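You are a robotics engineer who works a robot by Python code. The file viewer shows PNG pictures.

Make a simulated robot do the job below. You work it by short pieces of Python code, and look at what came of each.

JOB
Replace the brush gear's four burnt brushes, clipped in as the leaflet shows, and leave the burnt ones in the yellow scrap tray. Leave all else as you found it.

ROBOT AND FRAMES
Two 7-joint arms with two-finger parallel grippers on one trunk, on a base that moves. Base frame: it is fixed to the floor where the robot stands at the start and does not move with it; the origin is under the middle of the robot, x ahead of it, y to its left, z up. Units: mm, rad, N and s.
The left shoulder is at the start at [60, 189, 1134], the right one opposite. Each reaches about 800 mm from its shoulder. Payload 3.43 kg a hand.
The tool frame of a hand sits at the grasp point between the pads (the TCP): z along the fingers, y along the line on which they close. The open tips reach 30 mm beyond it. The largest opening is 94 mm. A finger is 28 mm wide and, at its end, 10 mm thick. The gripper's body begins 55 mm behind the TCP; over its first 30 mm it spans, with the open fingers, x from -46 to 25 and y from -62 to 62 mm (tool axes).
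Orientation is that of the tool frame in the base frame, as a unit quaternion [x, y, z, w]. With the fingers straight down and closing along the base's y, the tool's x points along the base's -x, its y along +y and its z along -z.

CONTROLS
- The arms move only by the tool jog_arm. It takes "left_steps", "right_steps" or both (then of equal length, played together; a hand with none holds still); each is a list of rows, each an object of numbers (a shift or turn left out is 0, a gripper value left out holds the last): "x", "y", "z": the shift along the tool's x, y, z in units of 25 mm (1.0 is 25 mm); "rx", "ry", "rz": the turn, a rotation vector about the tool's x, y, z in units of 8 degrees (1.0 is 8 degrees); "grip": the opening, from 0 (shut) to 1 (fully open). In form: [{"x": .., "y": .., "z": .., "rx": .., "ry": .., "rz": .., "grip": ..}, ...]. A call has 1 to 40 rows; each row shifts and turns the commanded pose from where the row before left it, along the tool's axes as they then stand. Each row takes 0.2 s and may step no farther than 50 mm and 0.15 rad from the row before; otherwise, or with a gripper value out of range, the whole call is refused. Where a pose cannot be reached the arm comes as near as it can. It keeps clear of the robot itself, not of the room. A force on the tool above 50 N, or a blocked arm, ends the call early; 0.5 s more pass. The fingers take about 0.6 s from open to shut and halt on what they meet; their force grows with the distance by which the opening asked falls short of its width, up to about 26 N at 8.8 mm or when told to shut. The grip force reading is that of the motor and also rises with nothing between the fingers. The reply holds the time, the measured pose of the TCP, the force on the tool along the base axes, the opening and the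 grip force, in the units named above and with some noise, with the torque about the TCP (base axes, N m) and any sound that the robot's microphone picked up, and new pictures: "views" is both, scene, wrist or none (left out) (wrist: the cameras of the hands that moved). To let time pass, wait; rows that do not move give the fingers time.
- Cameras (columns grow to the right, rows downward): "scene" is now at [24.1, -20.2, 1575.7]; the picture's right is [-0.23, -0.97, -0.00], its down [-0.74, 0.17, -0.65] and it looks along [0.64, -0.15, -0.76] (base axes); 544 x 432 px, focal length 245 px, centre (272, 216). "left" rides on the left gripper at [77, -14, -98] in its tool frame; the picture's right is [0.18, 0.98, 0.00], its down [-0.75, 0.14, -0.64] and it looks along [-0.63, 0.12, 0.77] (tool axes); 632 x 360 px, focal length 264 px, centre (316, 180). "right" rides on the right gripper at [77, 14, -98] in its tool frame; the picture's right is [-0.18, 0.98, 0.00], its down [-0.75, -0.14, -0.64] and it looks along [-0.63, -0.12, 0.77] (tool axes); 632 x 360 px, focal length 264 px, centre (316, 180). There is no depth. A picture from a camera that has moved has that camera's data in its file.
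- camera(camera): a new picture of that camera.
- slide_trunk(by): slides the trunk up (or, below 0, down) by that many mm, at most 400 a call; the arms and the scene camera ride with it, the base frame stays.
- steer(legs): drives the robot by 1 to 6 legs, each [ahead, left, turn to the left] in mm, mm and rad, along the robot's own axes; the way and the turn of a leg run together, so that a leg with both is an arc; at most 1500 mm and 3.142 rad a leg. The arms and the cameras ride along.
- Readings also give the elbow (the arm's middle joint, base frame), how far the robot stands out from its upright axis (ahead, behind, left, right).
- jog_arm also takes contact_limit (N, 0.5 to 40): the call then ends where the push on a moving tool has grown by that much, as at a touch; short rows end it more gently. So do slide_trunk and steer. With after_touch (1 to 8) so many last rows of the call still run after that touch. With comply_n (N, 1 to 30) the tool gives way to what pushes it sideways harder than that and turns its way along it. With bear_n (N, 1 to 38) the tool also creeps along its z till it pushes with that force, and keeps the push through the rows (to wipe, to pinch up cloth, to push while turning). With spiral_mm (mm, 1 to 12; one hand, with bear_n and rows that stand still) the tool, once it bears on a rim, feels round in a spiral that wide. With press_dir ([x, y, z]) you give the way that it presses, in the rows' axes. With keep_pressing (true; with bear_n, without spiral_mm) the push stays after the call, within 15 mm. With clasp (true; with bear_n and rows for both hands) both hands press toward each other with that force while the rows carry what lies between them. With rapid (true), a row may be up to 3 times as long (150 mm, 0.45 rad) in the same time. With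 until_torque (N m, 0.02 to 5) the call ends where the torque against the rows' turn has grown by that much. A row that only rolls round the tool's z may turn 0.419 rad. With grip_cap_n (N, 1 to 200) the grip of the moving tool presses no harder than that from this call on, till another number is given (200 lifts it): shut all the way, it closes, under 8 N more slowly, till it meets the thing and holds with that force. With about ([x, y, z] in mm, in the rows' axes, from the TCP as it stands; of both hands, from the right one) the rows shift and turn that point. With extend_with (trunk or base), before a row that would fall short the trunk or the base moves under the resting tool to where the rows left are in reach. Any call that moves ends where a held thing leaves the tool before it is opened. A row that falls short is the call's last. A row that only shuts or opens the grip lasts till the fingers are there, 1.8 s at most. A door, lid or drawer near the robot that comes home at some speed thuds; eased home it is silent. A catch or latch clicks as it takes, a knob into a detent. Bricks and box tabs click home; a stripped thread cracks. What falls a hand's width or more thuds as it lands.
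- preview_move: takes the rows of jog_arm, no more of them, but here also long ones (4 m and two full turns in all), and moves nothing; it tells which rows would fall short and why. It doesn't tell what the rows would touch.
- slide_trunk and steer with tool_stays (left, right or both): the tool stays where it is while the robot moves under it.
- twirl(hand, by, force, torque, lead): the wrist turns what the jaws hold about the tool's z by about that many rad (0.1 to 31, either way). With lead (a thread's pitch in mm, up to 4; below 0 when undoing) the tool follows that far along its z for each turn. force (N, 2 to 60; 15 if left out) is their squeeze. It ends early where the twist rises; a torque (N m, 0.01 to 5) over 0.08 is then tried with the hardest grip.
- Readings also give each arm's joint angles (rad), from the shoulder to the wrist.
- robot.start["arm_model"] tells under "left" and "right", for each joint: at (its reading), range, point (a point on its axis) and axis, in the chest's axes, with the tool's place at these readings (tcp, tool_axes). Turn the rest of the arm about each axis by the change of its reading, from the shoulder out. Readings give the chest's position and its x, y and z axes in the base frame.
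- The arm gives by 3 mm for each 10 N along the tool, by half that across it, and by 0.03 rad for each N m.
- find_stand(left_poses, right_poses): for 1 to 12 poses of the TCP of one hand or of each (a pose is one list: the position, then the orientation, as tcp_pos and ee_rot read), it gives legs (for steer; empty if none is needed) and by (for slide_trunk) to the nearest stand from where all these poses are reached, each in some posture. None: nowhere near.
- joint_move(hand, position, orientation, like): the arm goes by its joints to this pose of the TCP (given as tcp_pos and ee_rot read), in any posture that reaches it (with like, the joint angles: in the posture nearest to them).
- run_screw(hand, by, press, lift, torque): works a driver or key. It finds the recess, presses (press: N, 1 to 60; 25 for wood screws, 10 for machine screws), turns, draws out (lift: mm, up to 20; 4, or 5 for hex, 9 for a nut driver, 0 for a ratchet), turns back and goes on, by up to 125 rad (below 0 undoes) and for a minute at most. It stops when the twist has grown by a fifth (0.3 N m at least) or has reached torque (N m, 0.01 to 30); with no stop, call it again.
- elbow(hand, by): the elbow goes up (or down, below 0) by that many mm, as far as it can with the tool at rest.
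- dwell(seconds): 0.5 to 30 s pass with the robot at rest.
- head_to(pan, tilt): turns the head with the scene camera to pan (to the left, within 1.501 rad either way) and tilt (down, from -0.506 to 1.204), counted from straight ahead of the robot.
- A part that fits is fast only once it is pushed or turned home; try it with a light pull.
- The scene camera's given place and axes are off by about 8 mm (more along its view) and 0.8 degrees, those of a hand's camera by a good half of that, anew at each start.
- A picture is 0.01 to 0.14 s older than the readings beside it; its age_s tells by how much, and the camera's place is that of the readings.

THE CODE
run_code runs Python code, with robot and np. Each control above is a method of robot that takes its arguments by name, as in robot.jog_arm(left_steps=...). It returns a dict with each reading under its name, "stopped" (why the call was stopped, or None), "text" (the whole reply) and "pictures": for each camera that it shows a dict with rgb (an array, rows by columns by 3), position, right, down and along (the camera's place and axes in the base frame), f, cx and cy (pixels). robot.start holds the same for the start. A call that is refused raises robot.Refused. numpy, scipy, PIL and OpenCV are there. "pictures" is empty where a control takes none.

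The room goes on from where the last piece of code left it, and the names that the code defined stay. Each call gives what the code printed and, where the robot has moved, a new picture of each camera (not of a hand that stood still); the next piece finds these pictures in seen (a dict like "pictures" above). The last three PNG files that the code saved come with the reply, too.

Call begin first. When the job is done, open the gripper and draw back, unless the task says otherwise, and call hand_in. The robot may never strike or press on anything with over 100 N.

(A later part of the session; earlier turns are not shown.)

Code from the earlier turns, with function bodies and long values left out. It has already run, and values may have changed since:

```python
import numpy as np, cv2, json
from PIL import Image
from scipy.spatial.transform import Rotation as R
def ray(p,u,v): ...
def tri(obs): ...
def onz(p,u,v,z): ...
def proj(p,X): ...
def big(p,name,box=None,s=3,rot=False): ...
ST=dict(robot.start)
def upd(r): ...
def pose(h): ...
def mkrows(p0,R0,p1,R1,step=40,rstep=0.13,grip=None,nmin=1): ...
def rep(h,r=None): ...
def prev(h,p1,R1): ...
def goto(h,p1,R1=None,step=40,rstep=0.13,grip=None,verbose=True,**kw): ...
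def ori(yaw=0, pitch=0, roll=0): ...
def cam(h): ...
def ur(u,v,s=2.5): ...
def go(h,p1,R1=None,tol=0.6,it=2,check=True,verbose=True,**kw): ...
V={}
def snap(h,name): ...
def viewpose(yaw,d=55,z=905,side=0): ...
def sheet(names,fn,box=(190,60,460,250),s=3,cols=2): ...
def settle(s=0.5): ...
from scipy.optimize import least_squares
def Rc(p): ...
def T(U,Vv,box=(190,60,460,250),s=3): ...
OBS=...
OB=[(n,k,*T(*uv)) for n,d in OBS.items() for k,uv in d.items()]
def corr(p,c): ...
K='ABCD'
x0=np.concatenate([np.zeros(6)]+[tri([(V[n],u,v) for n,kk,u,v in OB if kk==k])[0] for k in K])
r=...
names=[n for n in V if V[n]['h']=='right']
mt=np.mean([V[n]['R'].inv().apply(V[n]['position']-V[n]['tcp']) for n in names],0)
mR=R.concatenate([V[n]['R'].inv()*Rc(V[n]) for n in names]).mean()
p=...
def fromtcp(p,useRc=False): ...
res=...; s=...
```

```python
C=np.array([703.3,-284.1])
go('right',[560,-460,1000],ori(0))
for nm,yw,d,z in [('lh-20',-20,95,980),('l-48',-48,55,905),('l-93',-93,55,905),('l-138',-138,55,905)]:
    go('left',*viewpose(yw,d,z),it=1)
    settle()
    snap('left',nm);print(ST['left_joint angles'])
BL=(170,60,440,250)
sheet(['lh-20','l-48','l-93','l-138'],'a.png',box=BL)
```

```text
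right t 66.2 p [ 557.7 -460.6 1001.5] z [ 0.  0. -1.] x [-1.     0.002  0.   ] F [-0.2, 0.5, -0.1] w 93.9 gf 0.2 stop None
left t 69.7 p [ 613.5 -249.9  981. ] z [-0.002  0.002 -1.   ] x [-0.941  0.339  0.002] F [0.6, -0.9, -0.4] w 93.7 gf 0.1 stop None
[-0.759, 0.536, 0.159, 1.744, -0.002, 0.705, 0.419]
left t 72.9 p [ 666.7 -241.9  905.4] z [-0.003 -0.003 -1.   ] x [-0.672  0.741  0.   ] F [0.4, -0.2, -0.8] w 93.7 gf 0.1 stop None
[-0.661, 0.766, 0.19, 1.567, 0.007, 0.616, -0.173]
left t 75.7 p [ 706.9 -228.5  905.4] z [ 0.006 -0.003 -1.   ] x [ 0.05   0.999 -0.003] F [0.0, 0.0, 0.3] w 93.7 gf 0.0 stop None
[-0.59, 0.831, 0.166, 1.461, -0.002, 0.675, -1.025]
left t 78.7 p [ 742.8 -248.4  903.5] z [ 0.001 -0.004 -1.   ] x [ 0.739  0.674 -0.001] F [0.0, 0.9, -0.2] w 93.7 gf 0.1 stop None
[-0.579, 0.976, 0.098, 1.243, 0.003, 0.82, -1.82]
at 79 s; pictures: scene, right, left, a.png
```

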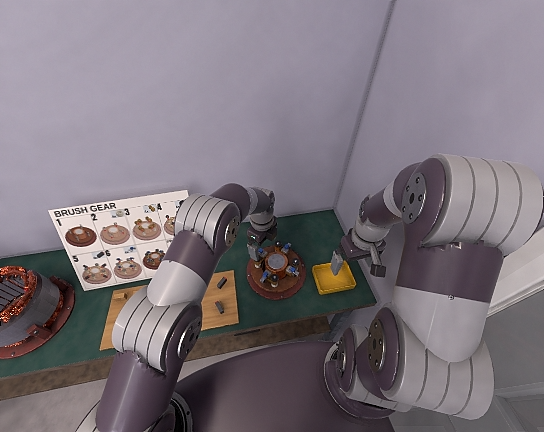

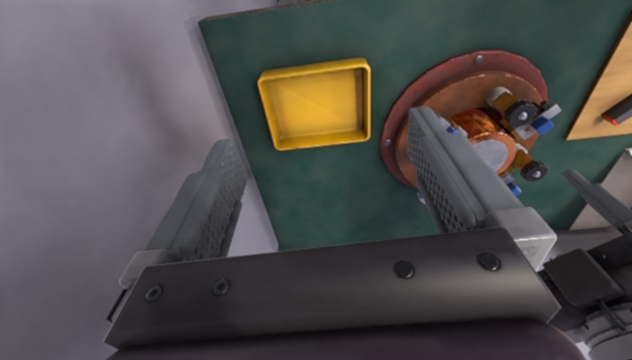

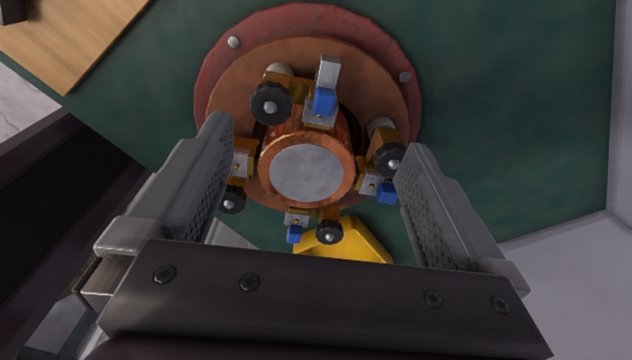

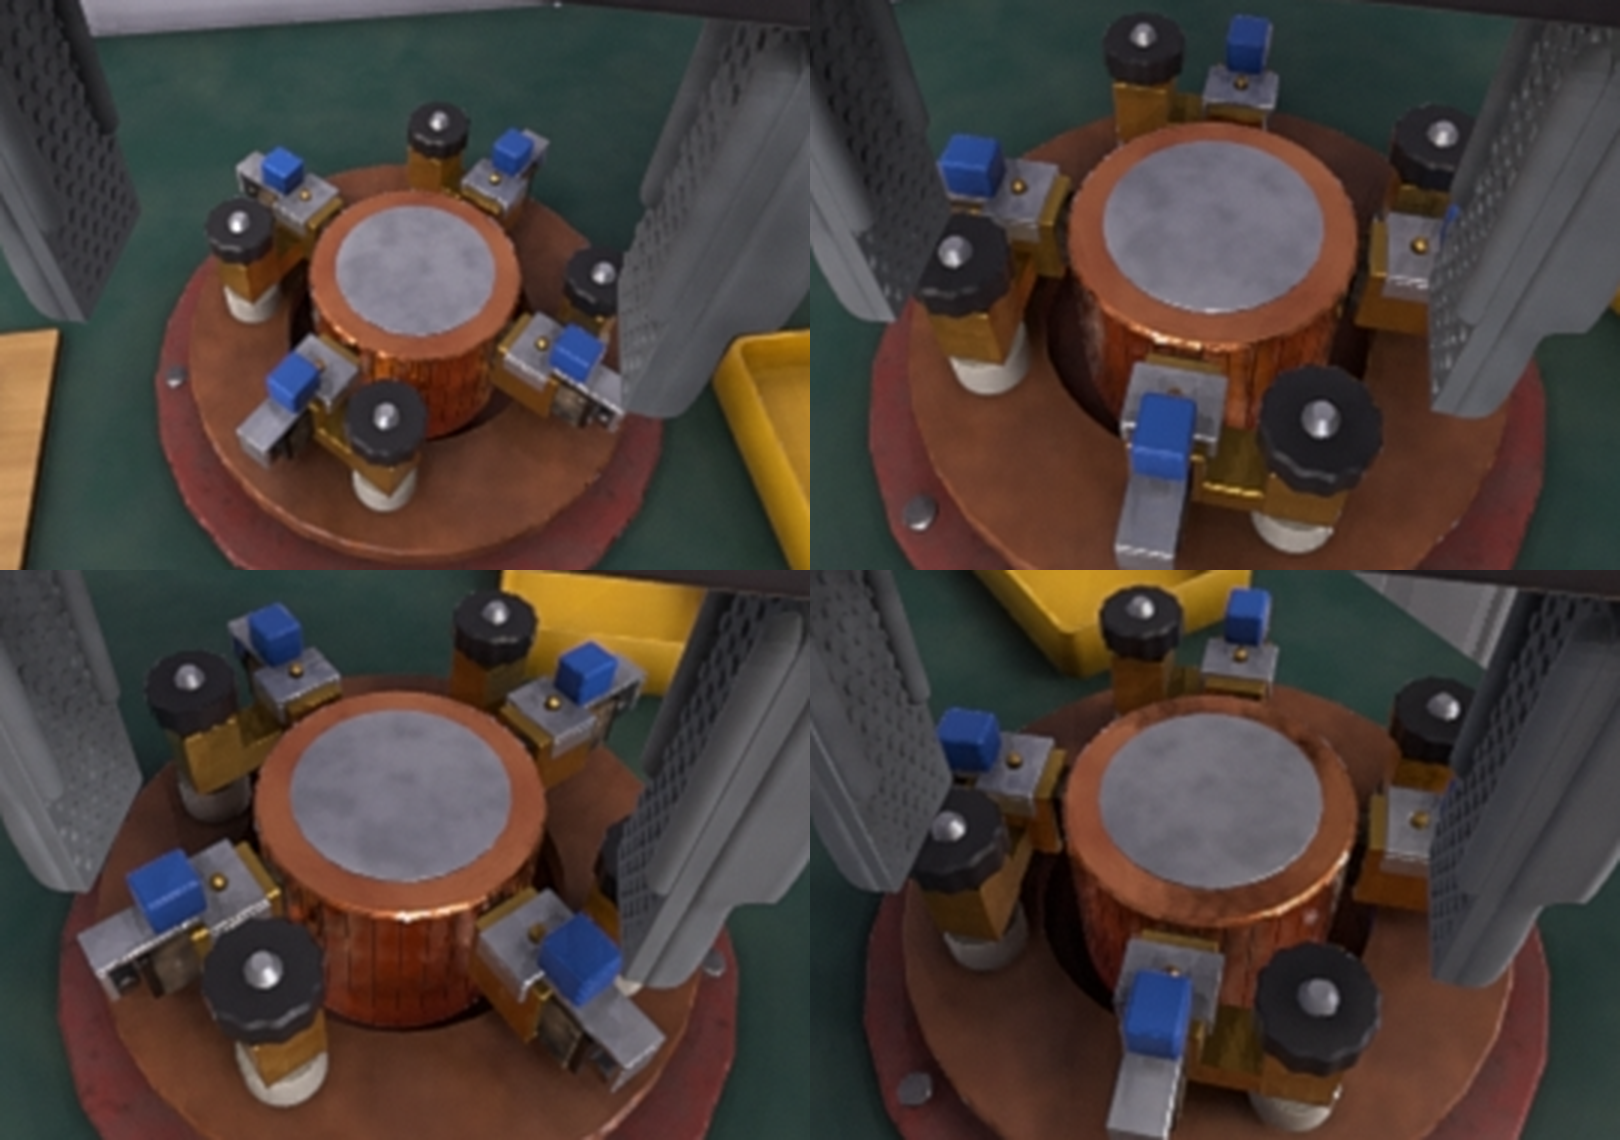

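```python
for nm,yw,d,z in [('l-3',-3,55,905),('l42',42,55,905),('l87',87,55,905)]:
    go('left',*viewpose(yw,d,z),it=1)
    settle()
    snap('left',nm);print(ST['left_joint angles'])
def HP(k,r,t,z):
    a=np.radians(ANG[k]);return np.array([C[0]+r*np.cos(a)-t*np.sin(a),C[1]+r*np.sin(a)+t*np.cos(a),z])
ANG=dict(A=132.1,B=-137.9,C=-47.9,D=42.1)
go('left',[640,-270,930],ori(-48,0),it=0)
go('left',HP('B',65,-15,905),ori(-48,55),it=1)
settle();p=snap('left','lsideB');print(ST['left_joint angles'])
sheet(['l-3','l42','l87'],'a.png',box=BL)
big(p,'b.png',box=(170,0,470,240),s=5,rot=True)
```

```text
left t 83.8 p [ 648.1 -282.9  903.7] z [-0.002  0.006 -1.   ] x [-0.999  0.05   0.002] F [-1.2, 1.2, 0.4] w 93.7 gf 0.0 stop None
[-0.759, 0.782, 0.225, 1.471, -0.007, 0.667, 0.719]
left t 86.8 p [ 662.4 -321.   905.3] z [ 0.    -0.006 -1.   ] x [-0.744 -0.668  0.004] F [-1.2, 0.6, 0.0] w 93.7 gf 0.1 stop None
[-0.794, 0.892, 0.171, 1.306, 0.005, 0.766, 1.527]
left t 89.6 p [ 699.3 -337.6  906.5] z [ 0.008 -0.003 -1.   ] x [-0.047 -0.999  0.003] F [-0.2, 0.0, -0.8] w 93.7 gf 0.1 stop None
[-0.768, 1.042, 0.094, 1.091, -0.002, 0.906, 2.297]
left t 94.3 p [ 640.5 -269.9  928.6] z [ 0.004  0.    -1.   ] x [-0.667  0.745 -0.003] F [0.4, 0.1, -0.4] w 93.7 gf 0.0 stop None
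NOT MOVED: left hand would fall short: row 6, 8 (row 6: joint 3 at its end (1 is at the shoulder); short by 3.0 mm and 0.052 rad; another posture of the arm reaches the last pose; with extend_with the robot looks for a place from which the rows are in reach)
Traceback (most recent call last):
  File "code18", line 10, in <module>
    go('left',HP('B',65,-15,905),ori(-48,55),it=1)
    ~~^^^^^^^^^^^^^^^^^^^^^^^^^^^^^^^^^^^^^^^^^^^^
  File "code9", line 10, in go
    print('NOT MOVED:',t);raise RuntimeError('unreachable')
                          ^^^^^^^^^^^^^^^^^^^^^^^^^^^^^^^^^
RuntimeError: unreachable
at 94 s; pictures: scene, left
```

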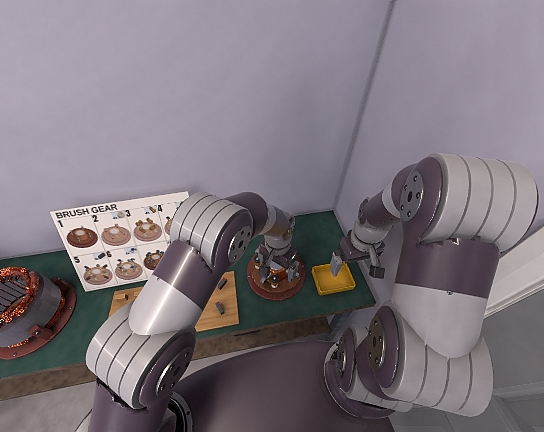

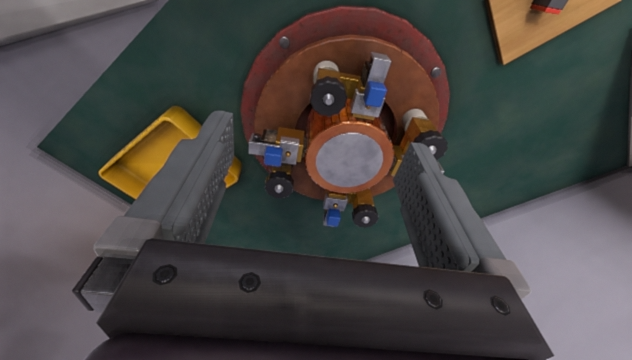

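```python
sheet(['l-3','l42','l87'],'a.png',box=BL)
for pit in (48,42,36):
    t=prev('left',HP('B',70,-5,900),ori(-48,pit));print(pit,t)
    if 'every' in t:break
go('left',HP('B',70,-5,900),ori(-48,pit),it=1)
settle();p=snap('left','lsideB');print(ST['left_joint angles'])
big(p,'b.png',box=(170,0,470,240),s=5,rot=True)
```

```text
48 every row is in reach
left t 98.3 p [ 648.3 -328.8  898.9] z [ 0.502 -0.55  -0.667] x [-0.443  0.5   -0.745] F [0.4, -0.4, -0.3] w 93.7 gf 0.0 stop None
[-0.827, 0.0, 1.534, 1.025, -0.007, -0.257, -0.003]
at 99 s; pictures: scene, left, a.png, b.png
```

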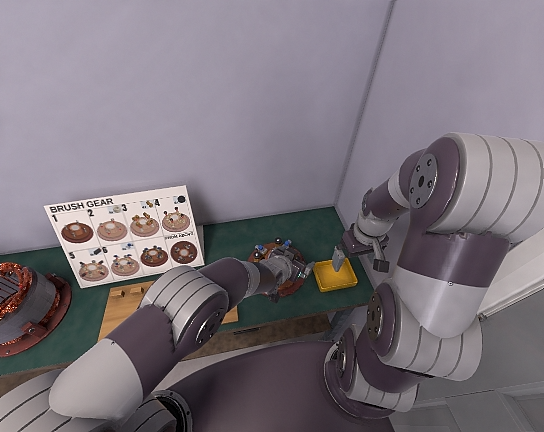

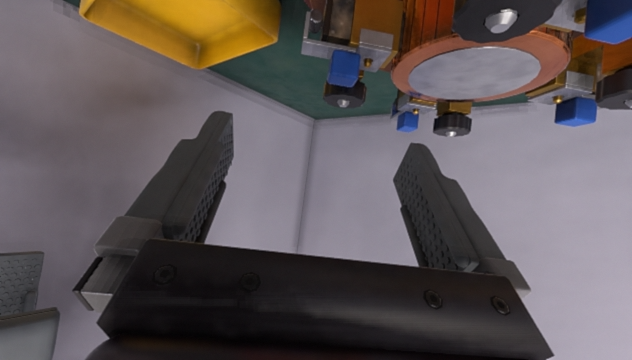

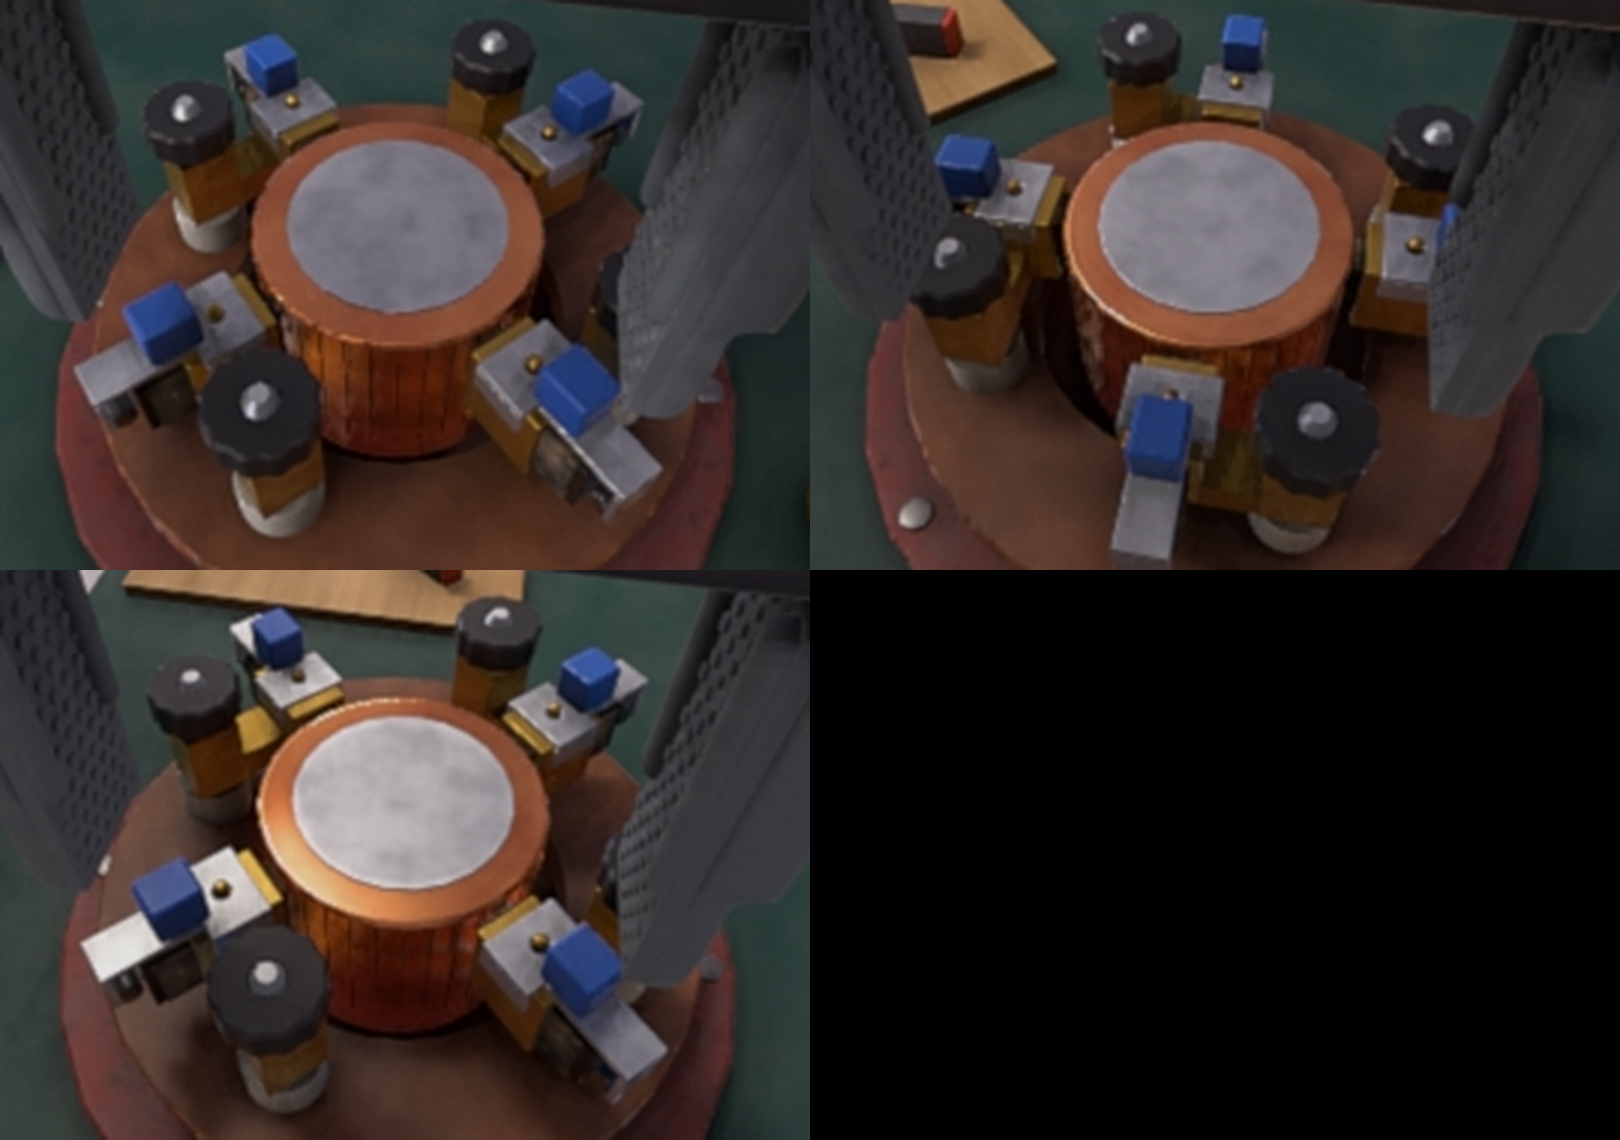

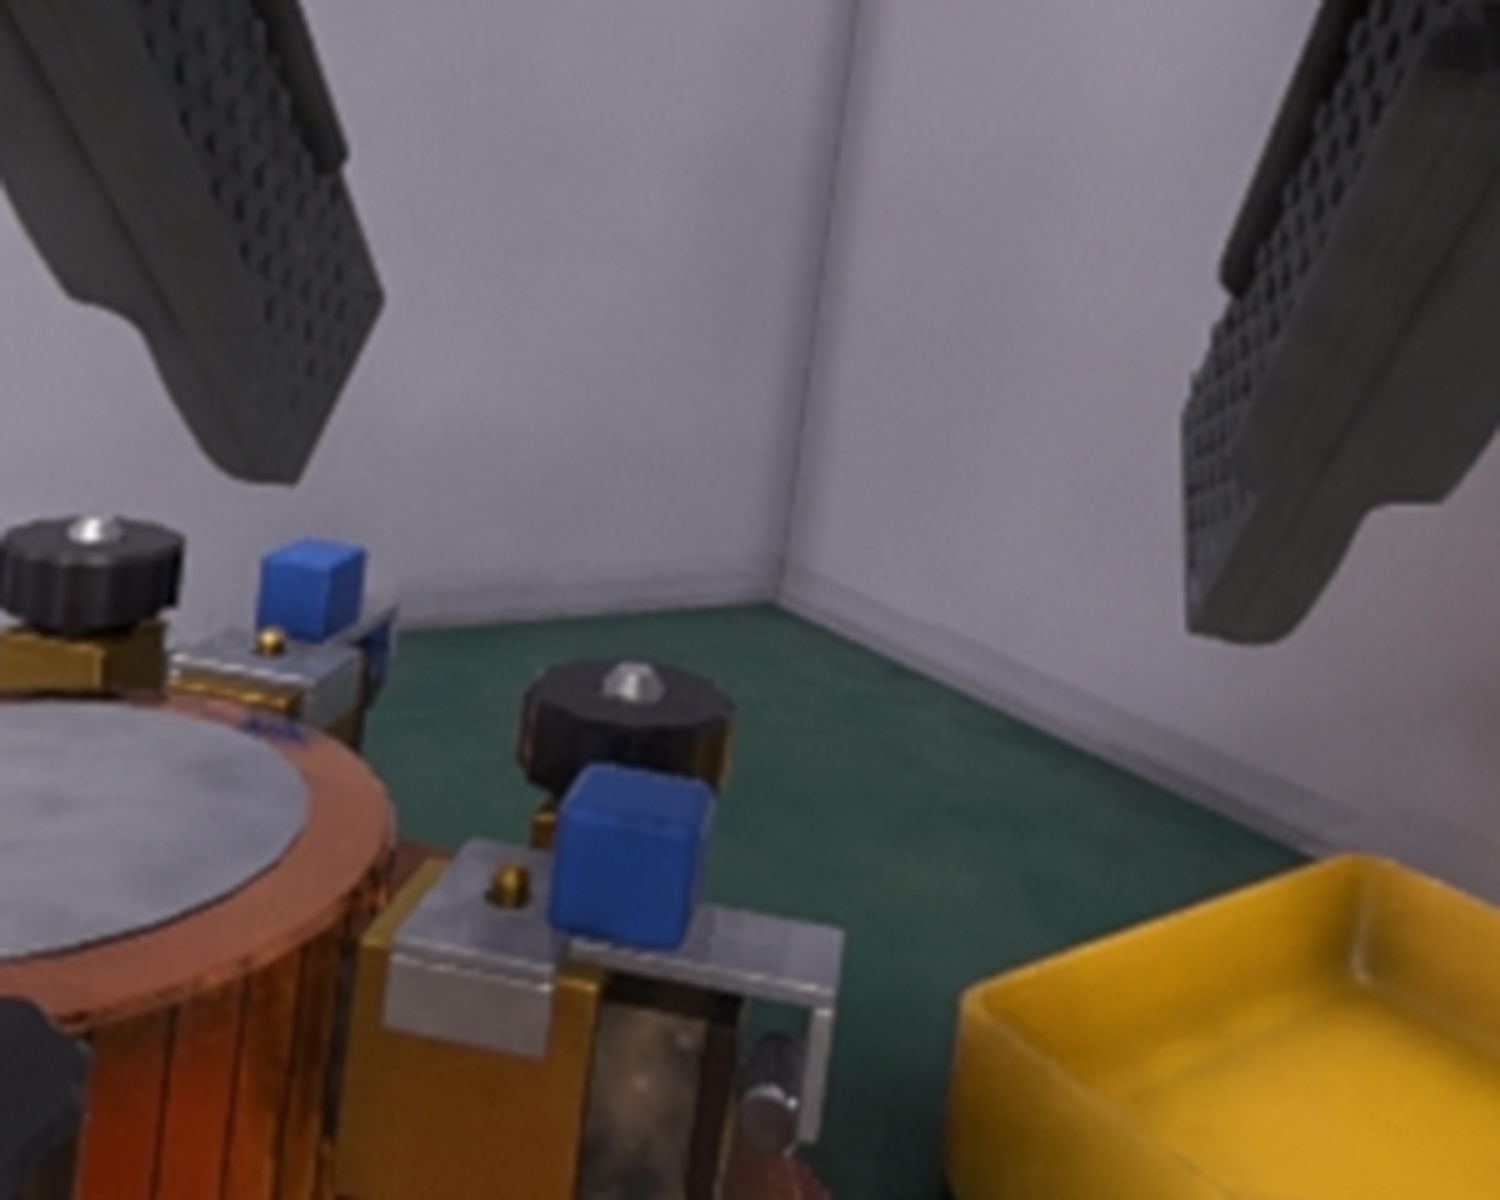

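```python
go('left',HP('B',75,-18,900),ori(-48,32),it=1)
settle();p=snap('left','lsideB2')
big(p,'b.png',box=(220,0,470,200),s=6,rot=True)
OBS2={'lh-20':dict(D=(304,196),C=(494,178),B=(541,343)),
'l-48':dict(C=(1240,83),D=(1018,186),B=(1419,245)),
'l-93':dict(C=(295,671),B=(553,703),D=(218,882),A=(536,931)),
'l-138':dict(B=(1240,655),C=(1014,760),A=(1420,820)),
'l-3':dict(D=(292,101),C=(549,132),A=(214,313),B=(534,364)),
'l42':dict(D=(1236,82),A=(1014,187),C=(1415,244)),
'l87':dict(A=(298,675),D=(553,710),B=(221,888),C=(539,942))}
OB2=[(n,k,*T(*uv,box=BL)) for n,d in OBS2.items() for k,uv in d.items()]
OB2+=[('lsideB','B',*T(510,882,box=(170,0,470,240),s=5)),('lsideB','C',*T(271,641,box=(170,0,470,240),s=5)),('lsideB','D',558,99.3)][:2]
MT={};MR={}
for h in ('left','right'):
    nn=[n for n in V if V[n]['h']==h]
    MT[h]=np.mean([V[n]['R'].inv().apply(V[n]['position']-V[n]['tcp']) for n in nn],0)
    MR[h]=R.concatenate([V[n]['R'].inv()*Rc(V[n]) for n in nn]).mean()
print(MT)
def camof(p,c=None):
    h=p['h'];c=CAL[h] if c is None else c
    q=dict(p);Q=p['R']
    q['position']=p['tcp']+Q.apply(MT[h]+c[:3]);q['right'],q['down'],q['along']=(Q*MR[h]*R.from_rotvec(c[3:6])).as_matrix().T
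    return q
def res(x):
    o=[]
    for n,k,u,v in OB+OB2:
        i=K.index(k);c=x[:6] if V[n]['h']=='left' else x[6:12]
        X=x[12+3*i:15+3*i]+(x[24:27] if V[n]['h']=='left' else 0)
        o+=list(proj(camof(V[n],c),X)-[u,v])
    return np.concatenate([np.array(o)/0.4,x[:3]/3,x[3:6]/0.006,x[6:9]/3,x[9:12]/0.006,x[24:27]/1.5])
x0=np.concatenate([np.zeros(12),s.x[6:18],np.zeros(3)])
s2=least_squares(res,x0);x=s2.x;print(x[:6],x[6:12]);print(x[12:].reshape(5,3));print(np.round(s2.fun[:-15]*0.4,2), np.std(s2.fun[:-15]*0.4))
print(np.sqrt(np.diag(np.linalg.inv(s2.jac.T@s2.jac))))
CAL=dict(left=x[:6],right=x[6:12])
```

```text
left t 100.7 p [ 636.1 -322.2  900.5] z [ 0.353 -0.393 -0.849] x [-0.568  0.631 -0.529] F [-0.1, 0.2, -0.7] w 93.7 gf 0.0 stop None
{'left': array([ 77.052, -14.019, -98.187]), 'right': array([ 76.941,  14.835, -97.58 ])}
[ 2.486 -2.466  3.268 -0.004 -0.007  0.005] [ 1.747 -3.503 -0.178 -0.     0.003  0.001]
[[ 667.266 -243.6    837.636]
 [ 662.588 -320.201  837.476]
 [ 739.57  -324.66   837.509]
 [ 743.872 -247.983  837.39 ]
 [   0.191   -0.122   -0.318]]
[ 0.77 -0.23 -0.03 -0.27 -0.12  0.12  0.12 -0.23  0.44  0.6   0.42  0.11  0.61  0.35  0.01 -0.43 -0.22  0.39 -0.09 -0.19 -0.18 -0.4   0.29 -0.35
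  0.33  0.67 -0.64  0.3  -0.73 -0.05 -0.7   0.02 -0.75  0.39  0.37 -0.54  0.13 -0.28  0.07 -0.69 -0.43 -0.96 -0.6  -0.41 -0.27  0.46 -0.67  0.7
  0.07 -0.04  0.61  0.33  0.75  0.35  0.51  0.38 -0.85  0.75 -0.27  0.1  -0.19  0.42 -0.07  0.29 -0.13  0.27  0.1   0.09 -0.94 -0.86 -0.25 -0.98
 -1.09 -0.6  -1.33 -1.14  0.47  0.14  0.76  0.07  0.64  0.53  0.23  0.73  0.51  0.61  0.51  1.33  0.45  0.81  0.14 -0.17  0.34  0.34  0.27 -0.1
  0.01 -0.69  0.06 -0.68  0.47 -0.58 -0.19 -0.58 -0.17  0.24  0.31 -0.19] 0.5114286801847037
[0.829 0.561 0.537 0.002 0.002 0.003 0.851 0.578 1.416 0.002 0.003 0.003 0.287 0.202 1.66  0.17  0.283 1.634 0.314 0.196 1.65  0.215 0.316 1.657
 0.106 0.112 1.343]
at 101 s; pictures: scene, left, b.png
```

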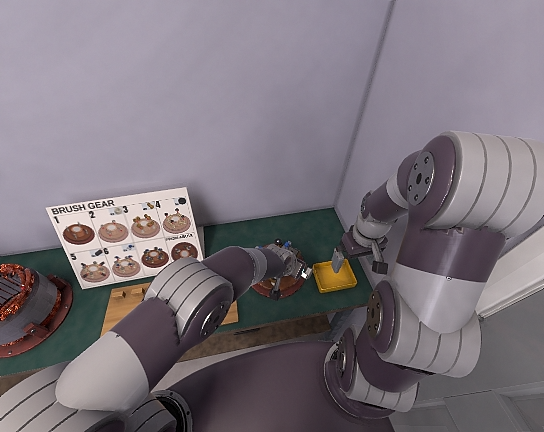

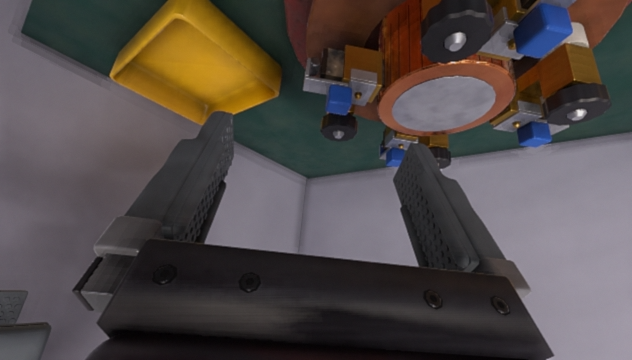

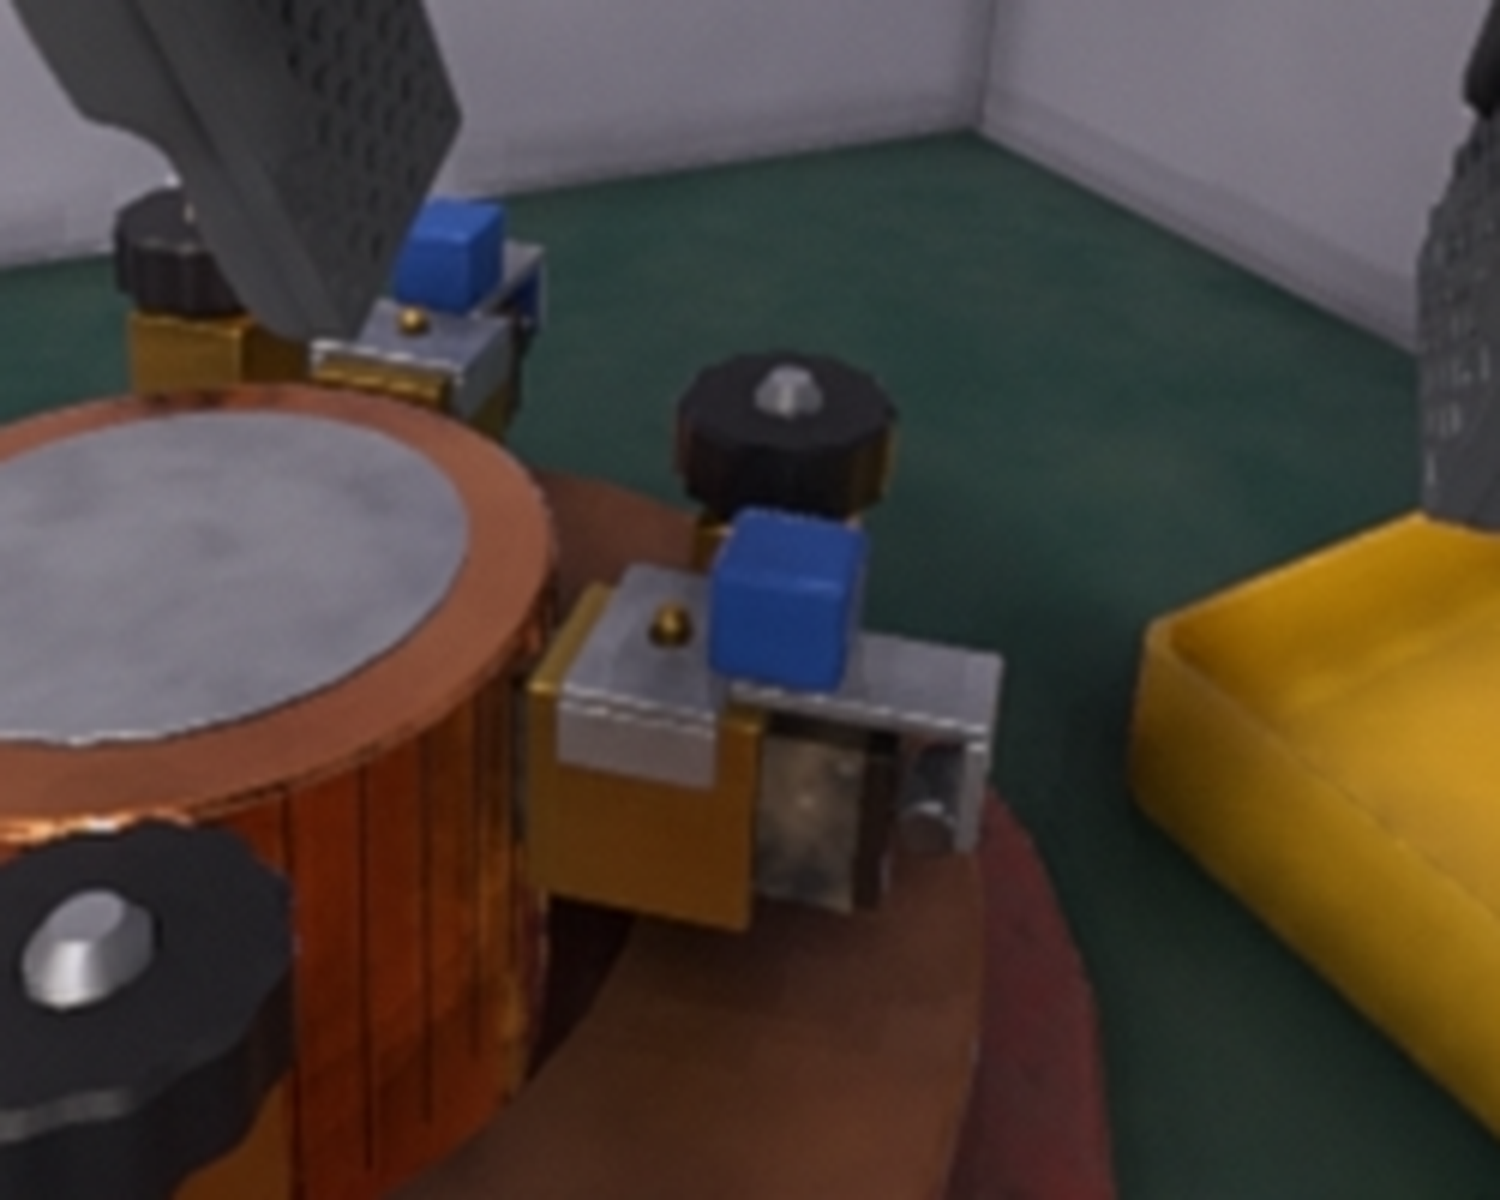

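```python
PIN=x[12:24].reshape(4,3);C=PIN[:,:2].mean(0)
a=np.degrees(np.arctan2(*(PIN[:,:2]-C).T[::-1]));print(C,a,np.linalg.norm(PIN[:,:2]-C,axis=1))
a0=np.mean((a-np.array([90,-180,-90,0])));ANG=dict(A=a0+90,B=a0-180,C=a0-90,D=a0);print(ANG)
def HPs(k,r,t,z):
    a=np.radians(ANG[k]);r,t,z=np.broadcast_arrays(r,t,z)
    return np.stack([C[0]+r*np.cos(a)-t*np.sin(a),C[1]+r*np.sin(a)+t*np.cos(a),z],-1)
def toH(k,X):
    a=np.radians(ANG[k]);d=np.array(X,float)[:2]-C
    return np.array([d[0]*np.cos(a)+d[1]*np.sin(a),-d[0]*np.sin(a)+d[1]*np.cos(a),X[2]])
def samp(p,X):
    uv=proj(camof(p),X).astype(np.float32)-0.5
    return cv2.remap(p['rgb'],uv[...,0],uv[...,1],cv2.INTER_CUBIC)
def grid(im,xr,yr,s,st=5,flipy=True):
    im=np.ascontiguousarray(im).copy();H,W=im.shape[:2]
    ov=im.copy()
    for xx in np.arange(np.ceil(xr[0]/st)*st,xr[1],st):
        u=int(round((xx-xr[0])*s));cv2.line(ov,(u,0),(u,H),(0,255,0),1)
    for yy in np.arange(np.ceil(yr[0]/st)*st,yr[1],st):
        v=int(round((yr[1]-yy)*s));cv2.line(ov,(0,v),(W,v),(0,255,0),1)
    im=cv2.addWeighted(im,0.75,ov,0.25,0)
    for xx in np.arange(np.ceil(xr[0]/st/2)*st*2,xr[1],st*2):
        cv2.putText(im,'%g'%xx,(int((xx-xr[0])*s)+2,12),0,0.45,(255,255,0),1)
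    for yy in np.arange(np.ceil(yr[0]/st/2)*st*2,yr[1],st*2):
        cv2.putText(im,'%g'%yy,(2,int((yr[1]-yy)*s)-2),0,0.45,(255,255,0),1)
    return im
def top(p,k,z,rr=(30,100),tr=(-20,55),s=8,g=True):
    r,t=np.meshgrid(np.arange(rr[0],rr[1],1/s),np.arange(tr[1],tr[0],-1/s))
    im=samp(p,HPs(k,r,t,z));return grid(im,rr,tr,s) if g else im
def side(p,k,t,rr=(30,100),zr=(795,860),s=8,g=True):
    r,z=np.meshgrid(np.arange(rr[0],rr[1],1/s),np.arange(zr[1],zr[0],-1/s))
    im=samp(p,HPs(k,r,t,z));return grid(im,rr,zr,s) if g else im
def save(ims,fn,cols=3,gain=1.0):
    h=max(i.shape[0] for i in ims);w=max(i.shape[1] for i in ims);rows=(len(ims)+cols-1)//cols
    o=np.zeros((h*rows,w*min(cols,len(ims)),3),np.uint8)
    for i,m in enumerate(ims):o[(i//cols)*h:(i//cols)*h+m.shape[0],(i%cols)*w:(i%cols)*w+m.shape[1]]=m
    if gain!=1:o=(255*(o/255.)**(1/gain)).astype(np.uint8)
    Image.fromarray(o).save(fn)
save([top(V[n],k,836) for n,k in [('r45','B'),('l42','B'),('r90','B'),('r0','B'),('l87','B'),('r-45','A')]],'a.png',gain=1.2)
# triangulate a few features in holder B frame
b1=lambda U,Vv:T(U,Vv,box=(170,0,470,240),s=5)
b2=lambda U,Vv:T(U,Vv,box=(220,0,470,200),s=6)
c1,c2,c3=camof(V['lsideB']),camof(V['lsideB2']),camof(V['r0'])
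c4=camof(V['l-3']);c5=camof(V['r45'])
for nm,obs in dict(
 plate_in_near=[(c1,*b1(390,945)),(c2,*b2(560,690)),(c3,*T(494,331)),(c4,*T(487,367,box=BL))],
 tail_near=[(c1,*b1(836,992)),(c2,*b2(993,727)),(c3,*T(659,410)),(c4,*T(625,498,box=BL))],
 tail_far=[(c1,*b1(843,930)),(c2,*b2(1001,657)),(c3,*T(681,377)),(c4,*T(661,464,box=BL))],
 pin=[(c1,*b1(510,882)),(c2,*b2(671,622)),(c3,*T(546,314)),(c4,*T(534,364,box=BL))],
 stud=[(c1,*b1(633,672)),(c2,*b2(789,378)),(c5,*T(554,372))],
 ).items():
    X,e=tri(obs);print(nm,toH('B',X),e)
```

```text
[ 703.324 -284.111] [ 131.672 -138.461  -48.207   41.701] [54.234 54.423 54.387 54.308]
{'A': np.float64(131.67616753741754), 'B': np.float64(-138.32383246258246), 'C': np.float64(-48.323832462582445), 'D': np.float64(41.676167537417555)}
plate_in_near [ 46.53   -8.381 833.192] [0.781 0.284 1.198 1.664]
tail_near [ 88.252  -4.45  835.064] [0.476 1.084 0.69  0.075]
tail_far [ 87.977   6.482 835.327] [0.292 0.929 0.528 0.589]
pin [ 54.658   0.141 837.084] [0.372 0.545 0.47  0.333]
stud [ 58.719  31.24  849.887] [0.601 0.617 0.091]
at 101 s; pictures: a.png
```

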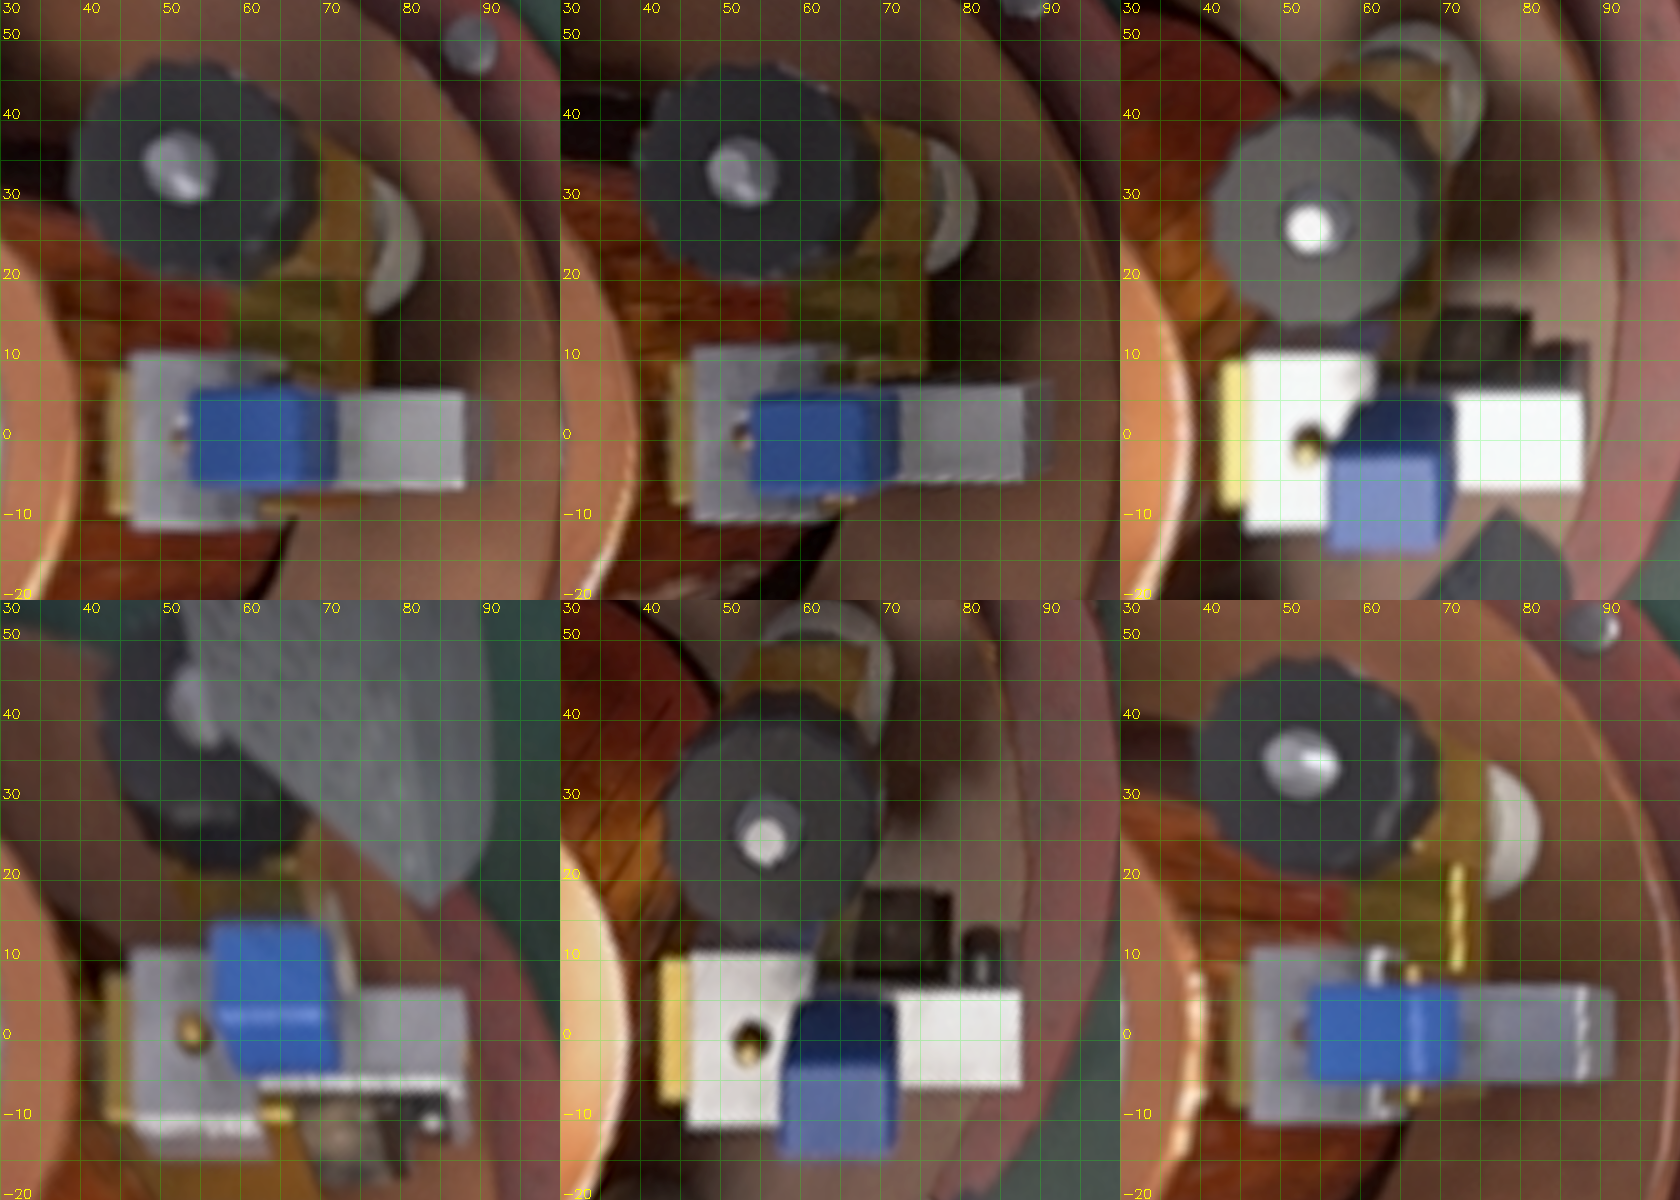

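```python
save([side(V['lsideB2'],'B',-9,s=11),side(V['lsideB2'],'B',-6,s=11),side(V['lsideB'],'B',-9,s=11),side(V['lsideB'],'B',-6,s=11)],'a.png',cols=2,gain=1.4)
# finger overlay check
def fingerpts(w): return np.array([[xx,sy*(w/2+d),zz] for sy in(-1,1) for xx in(-14,14) for d,zz in((0,30),(10,30),(0,0))])
ims=[]
for n,w in (('l-48',93.7),('r0',93.9)):
    p=V[n];uv=proj(camof(p),p['tcp']+p['R'].apply(fingerpts(w)))
    im=cv2.resize(p['rgb'][80:260,130:500],None,fx=4,fy=4,interpolation=cv2.INTER_CUBIC)
    for u,v in uv: cv2.circle(im,(int((u-130)*4),int((v-80)*4)),3,(255,0,0),-1)
    ims.append(im[::-1,::-1])
save(ims,'b.png',cols=1,gain=1.3)
```

```text
at 101 s; pictures: a.png, b.png
```

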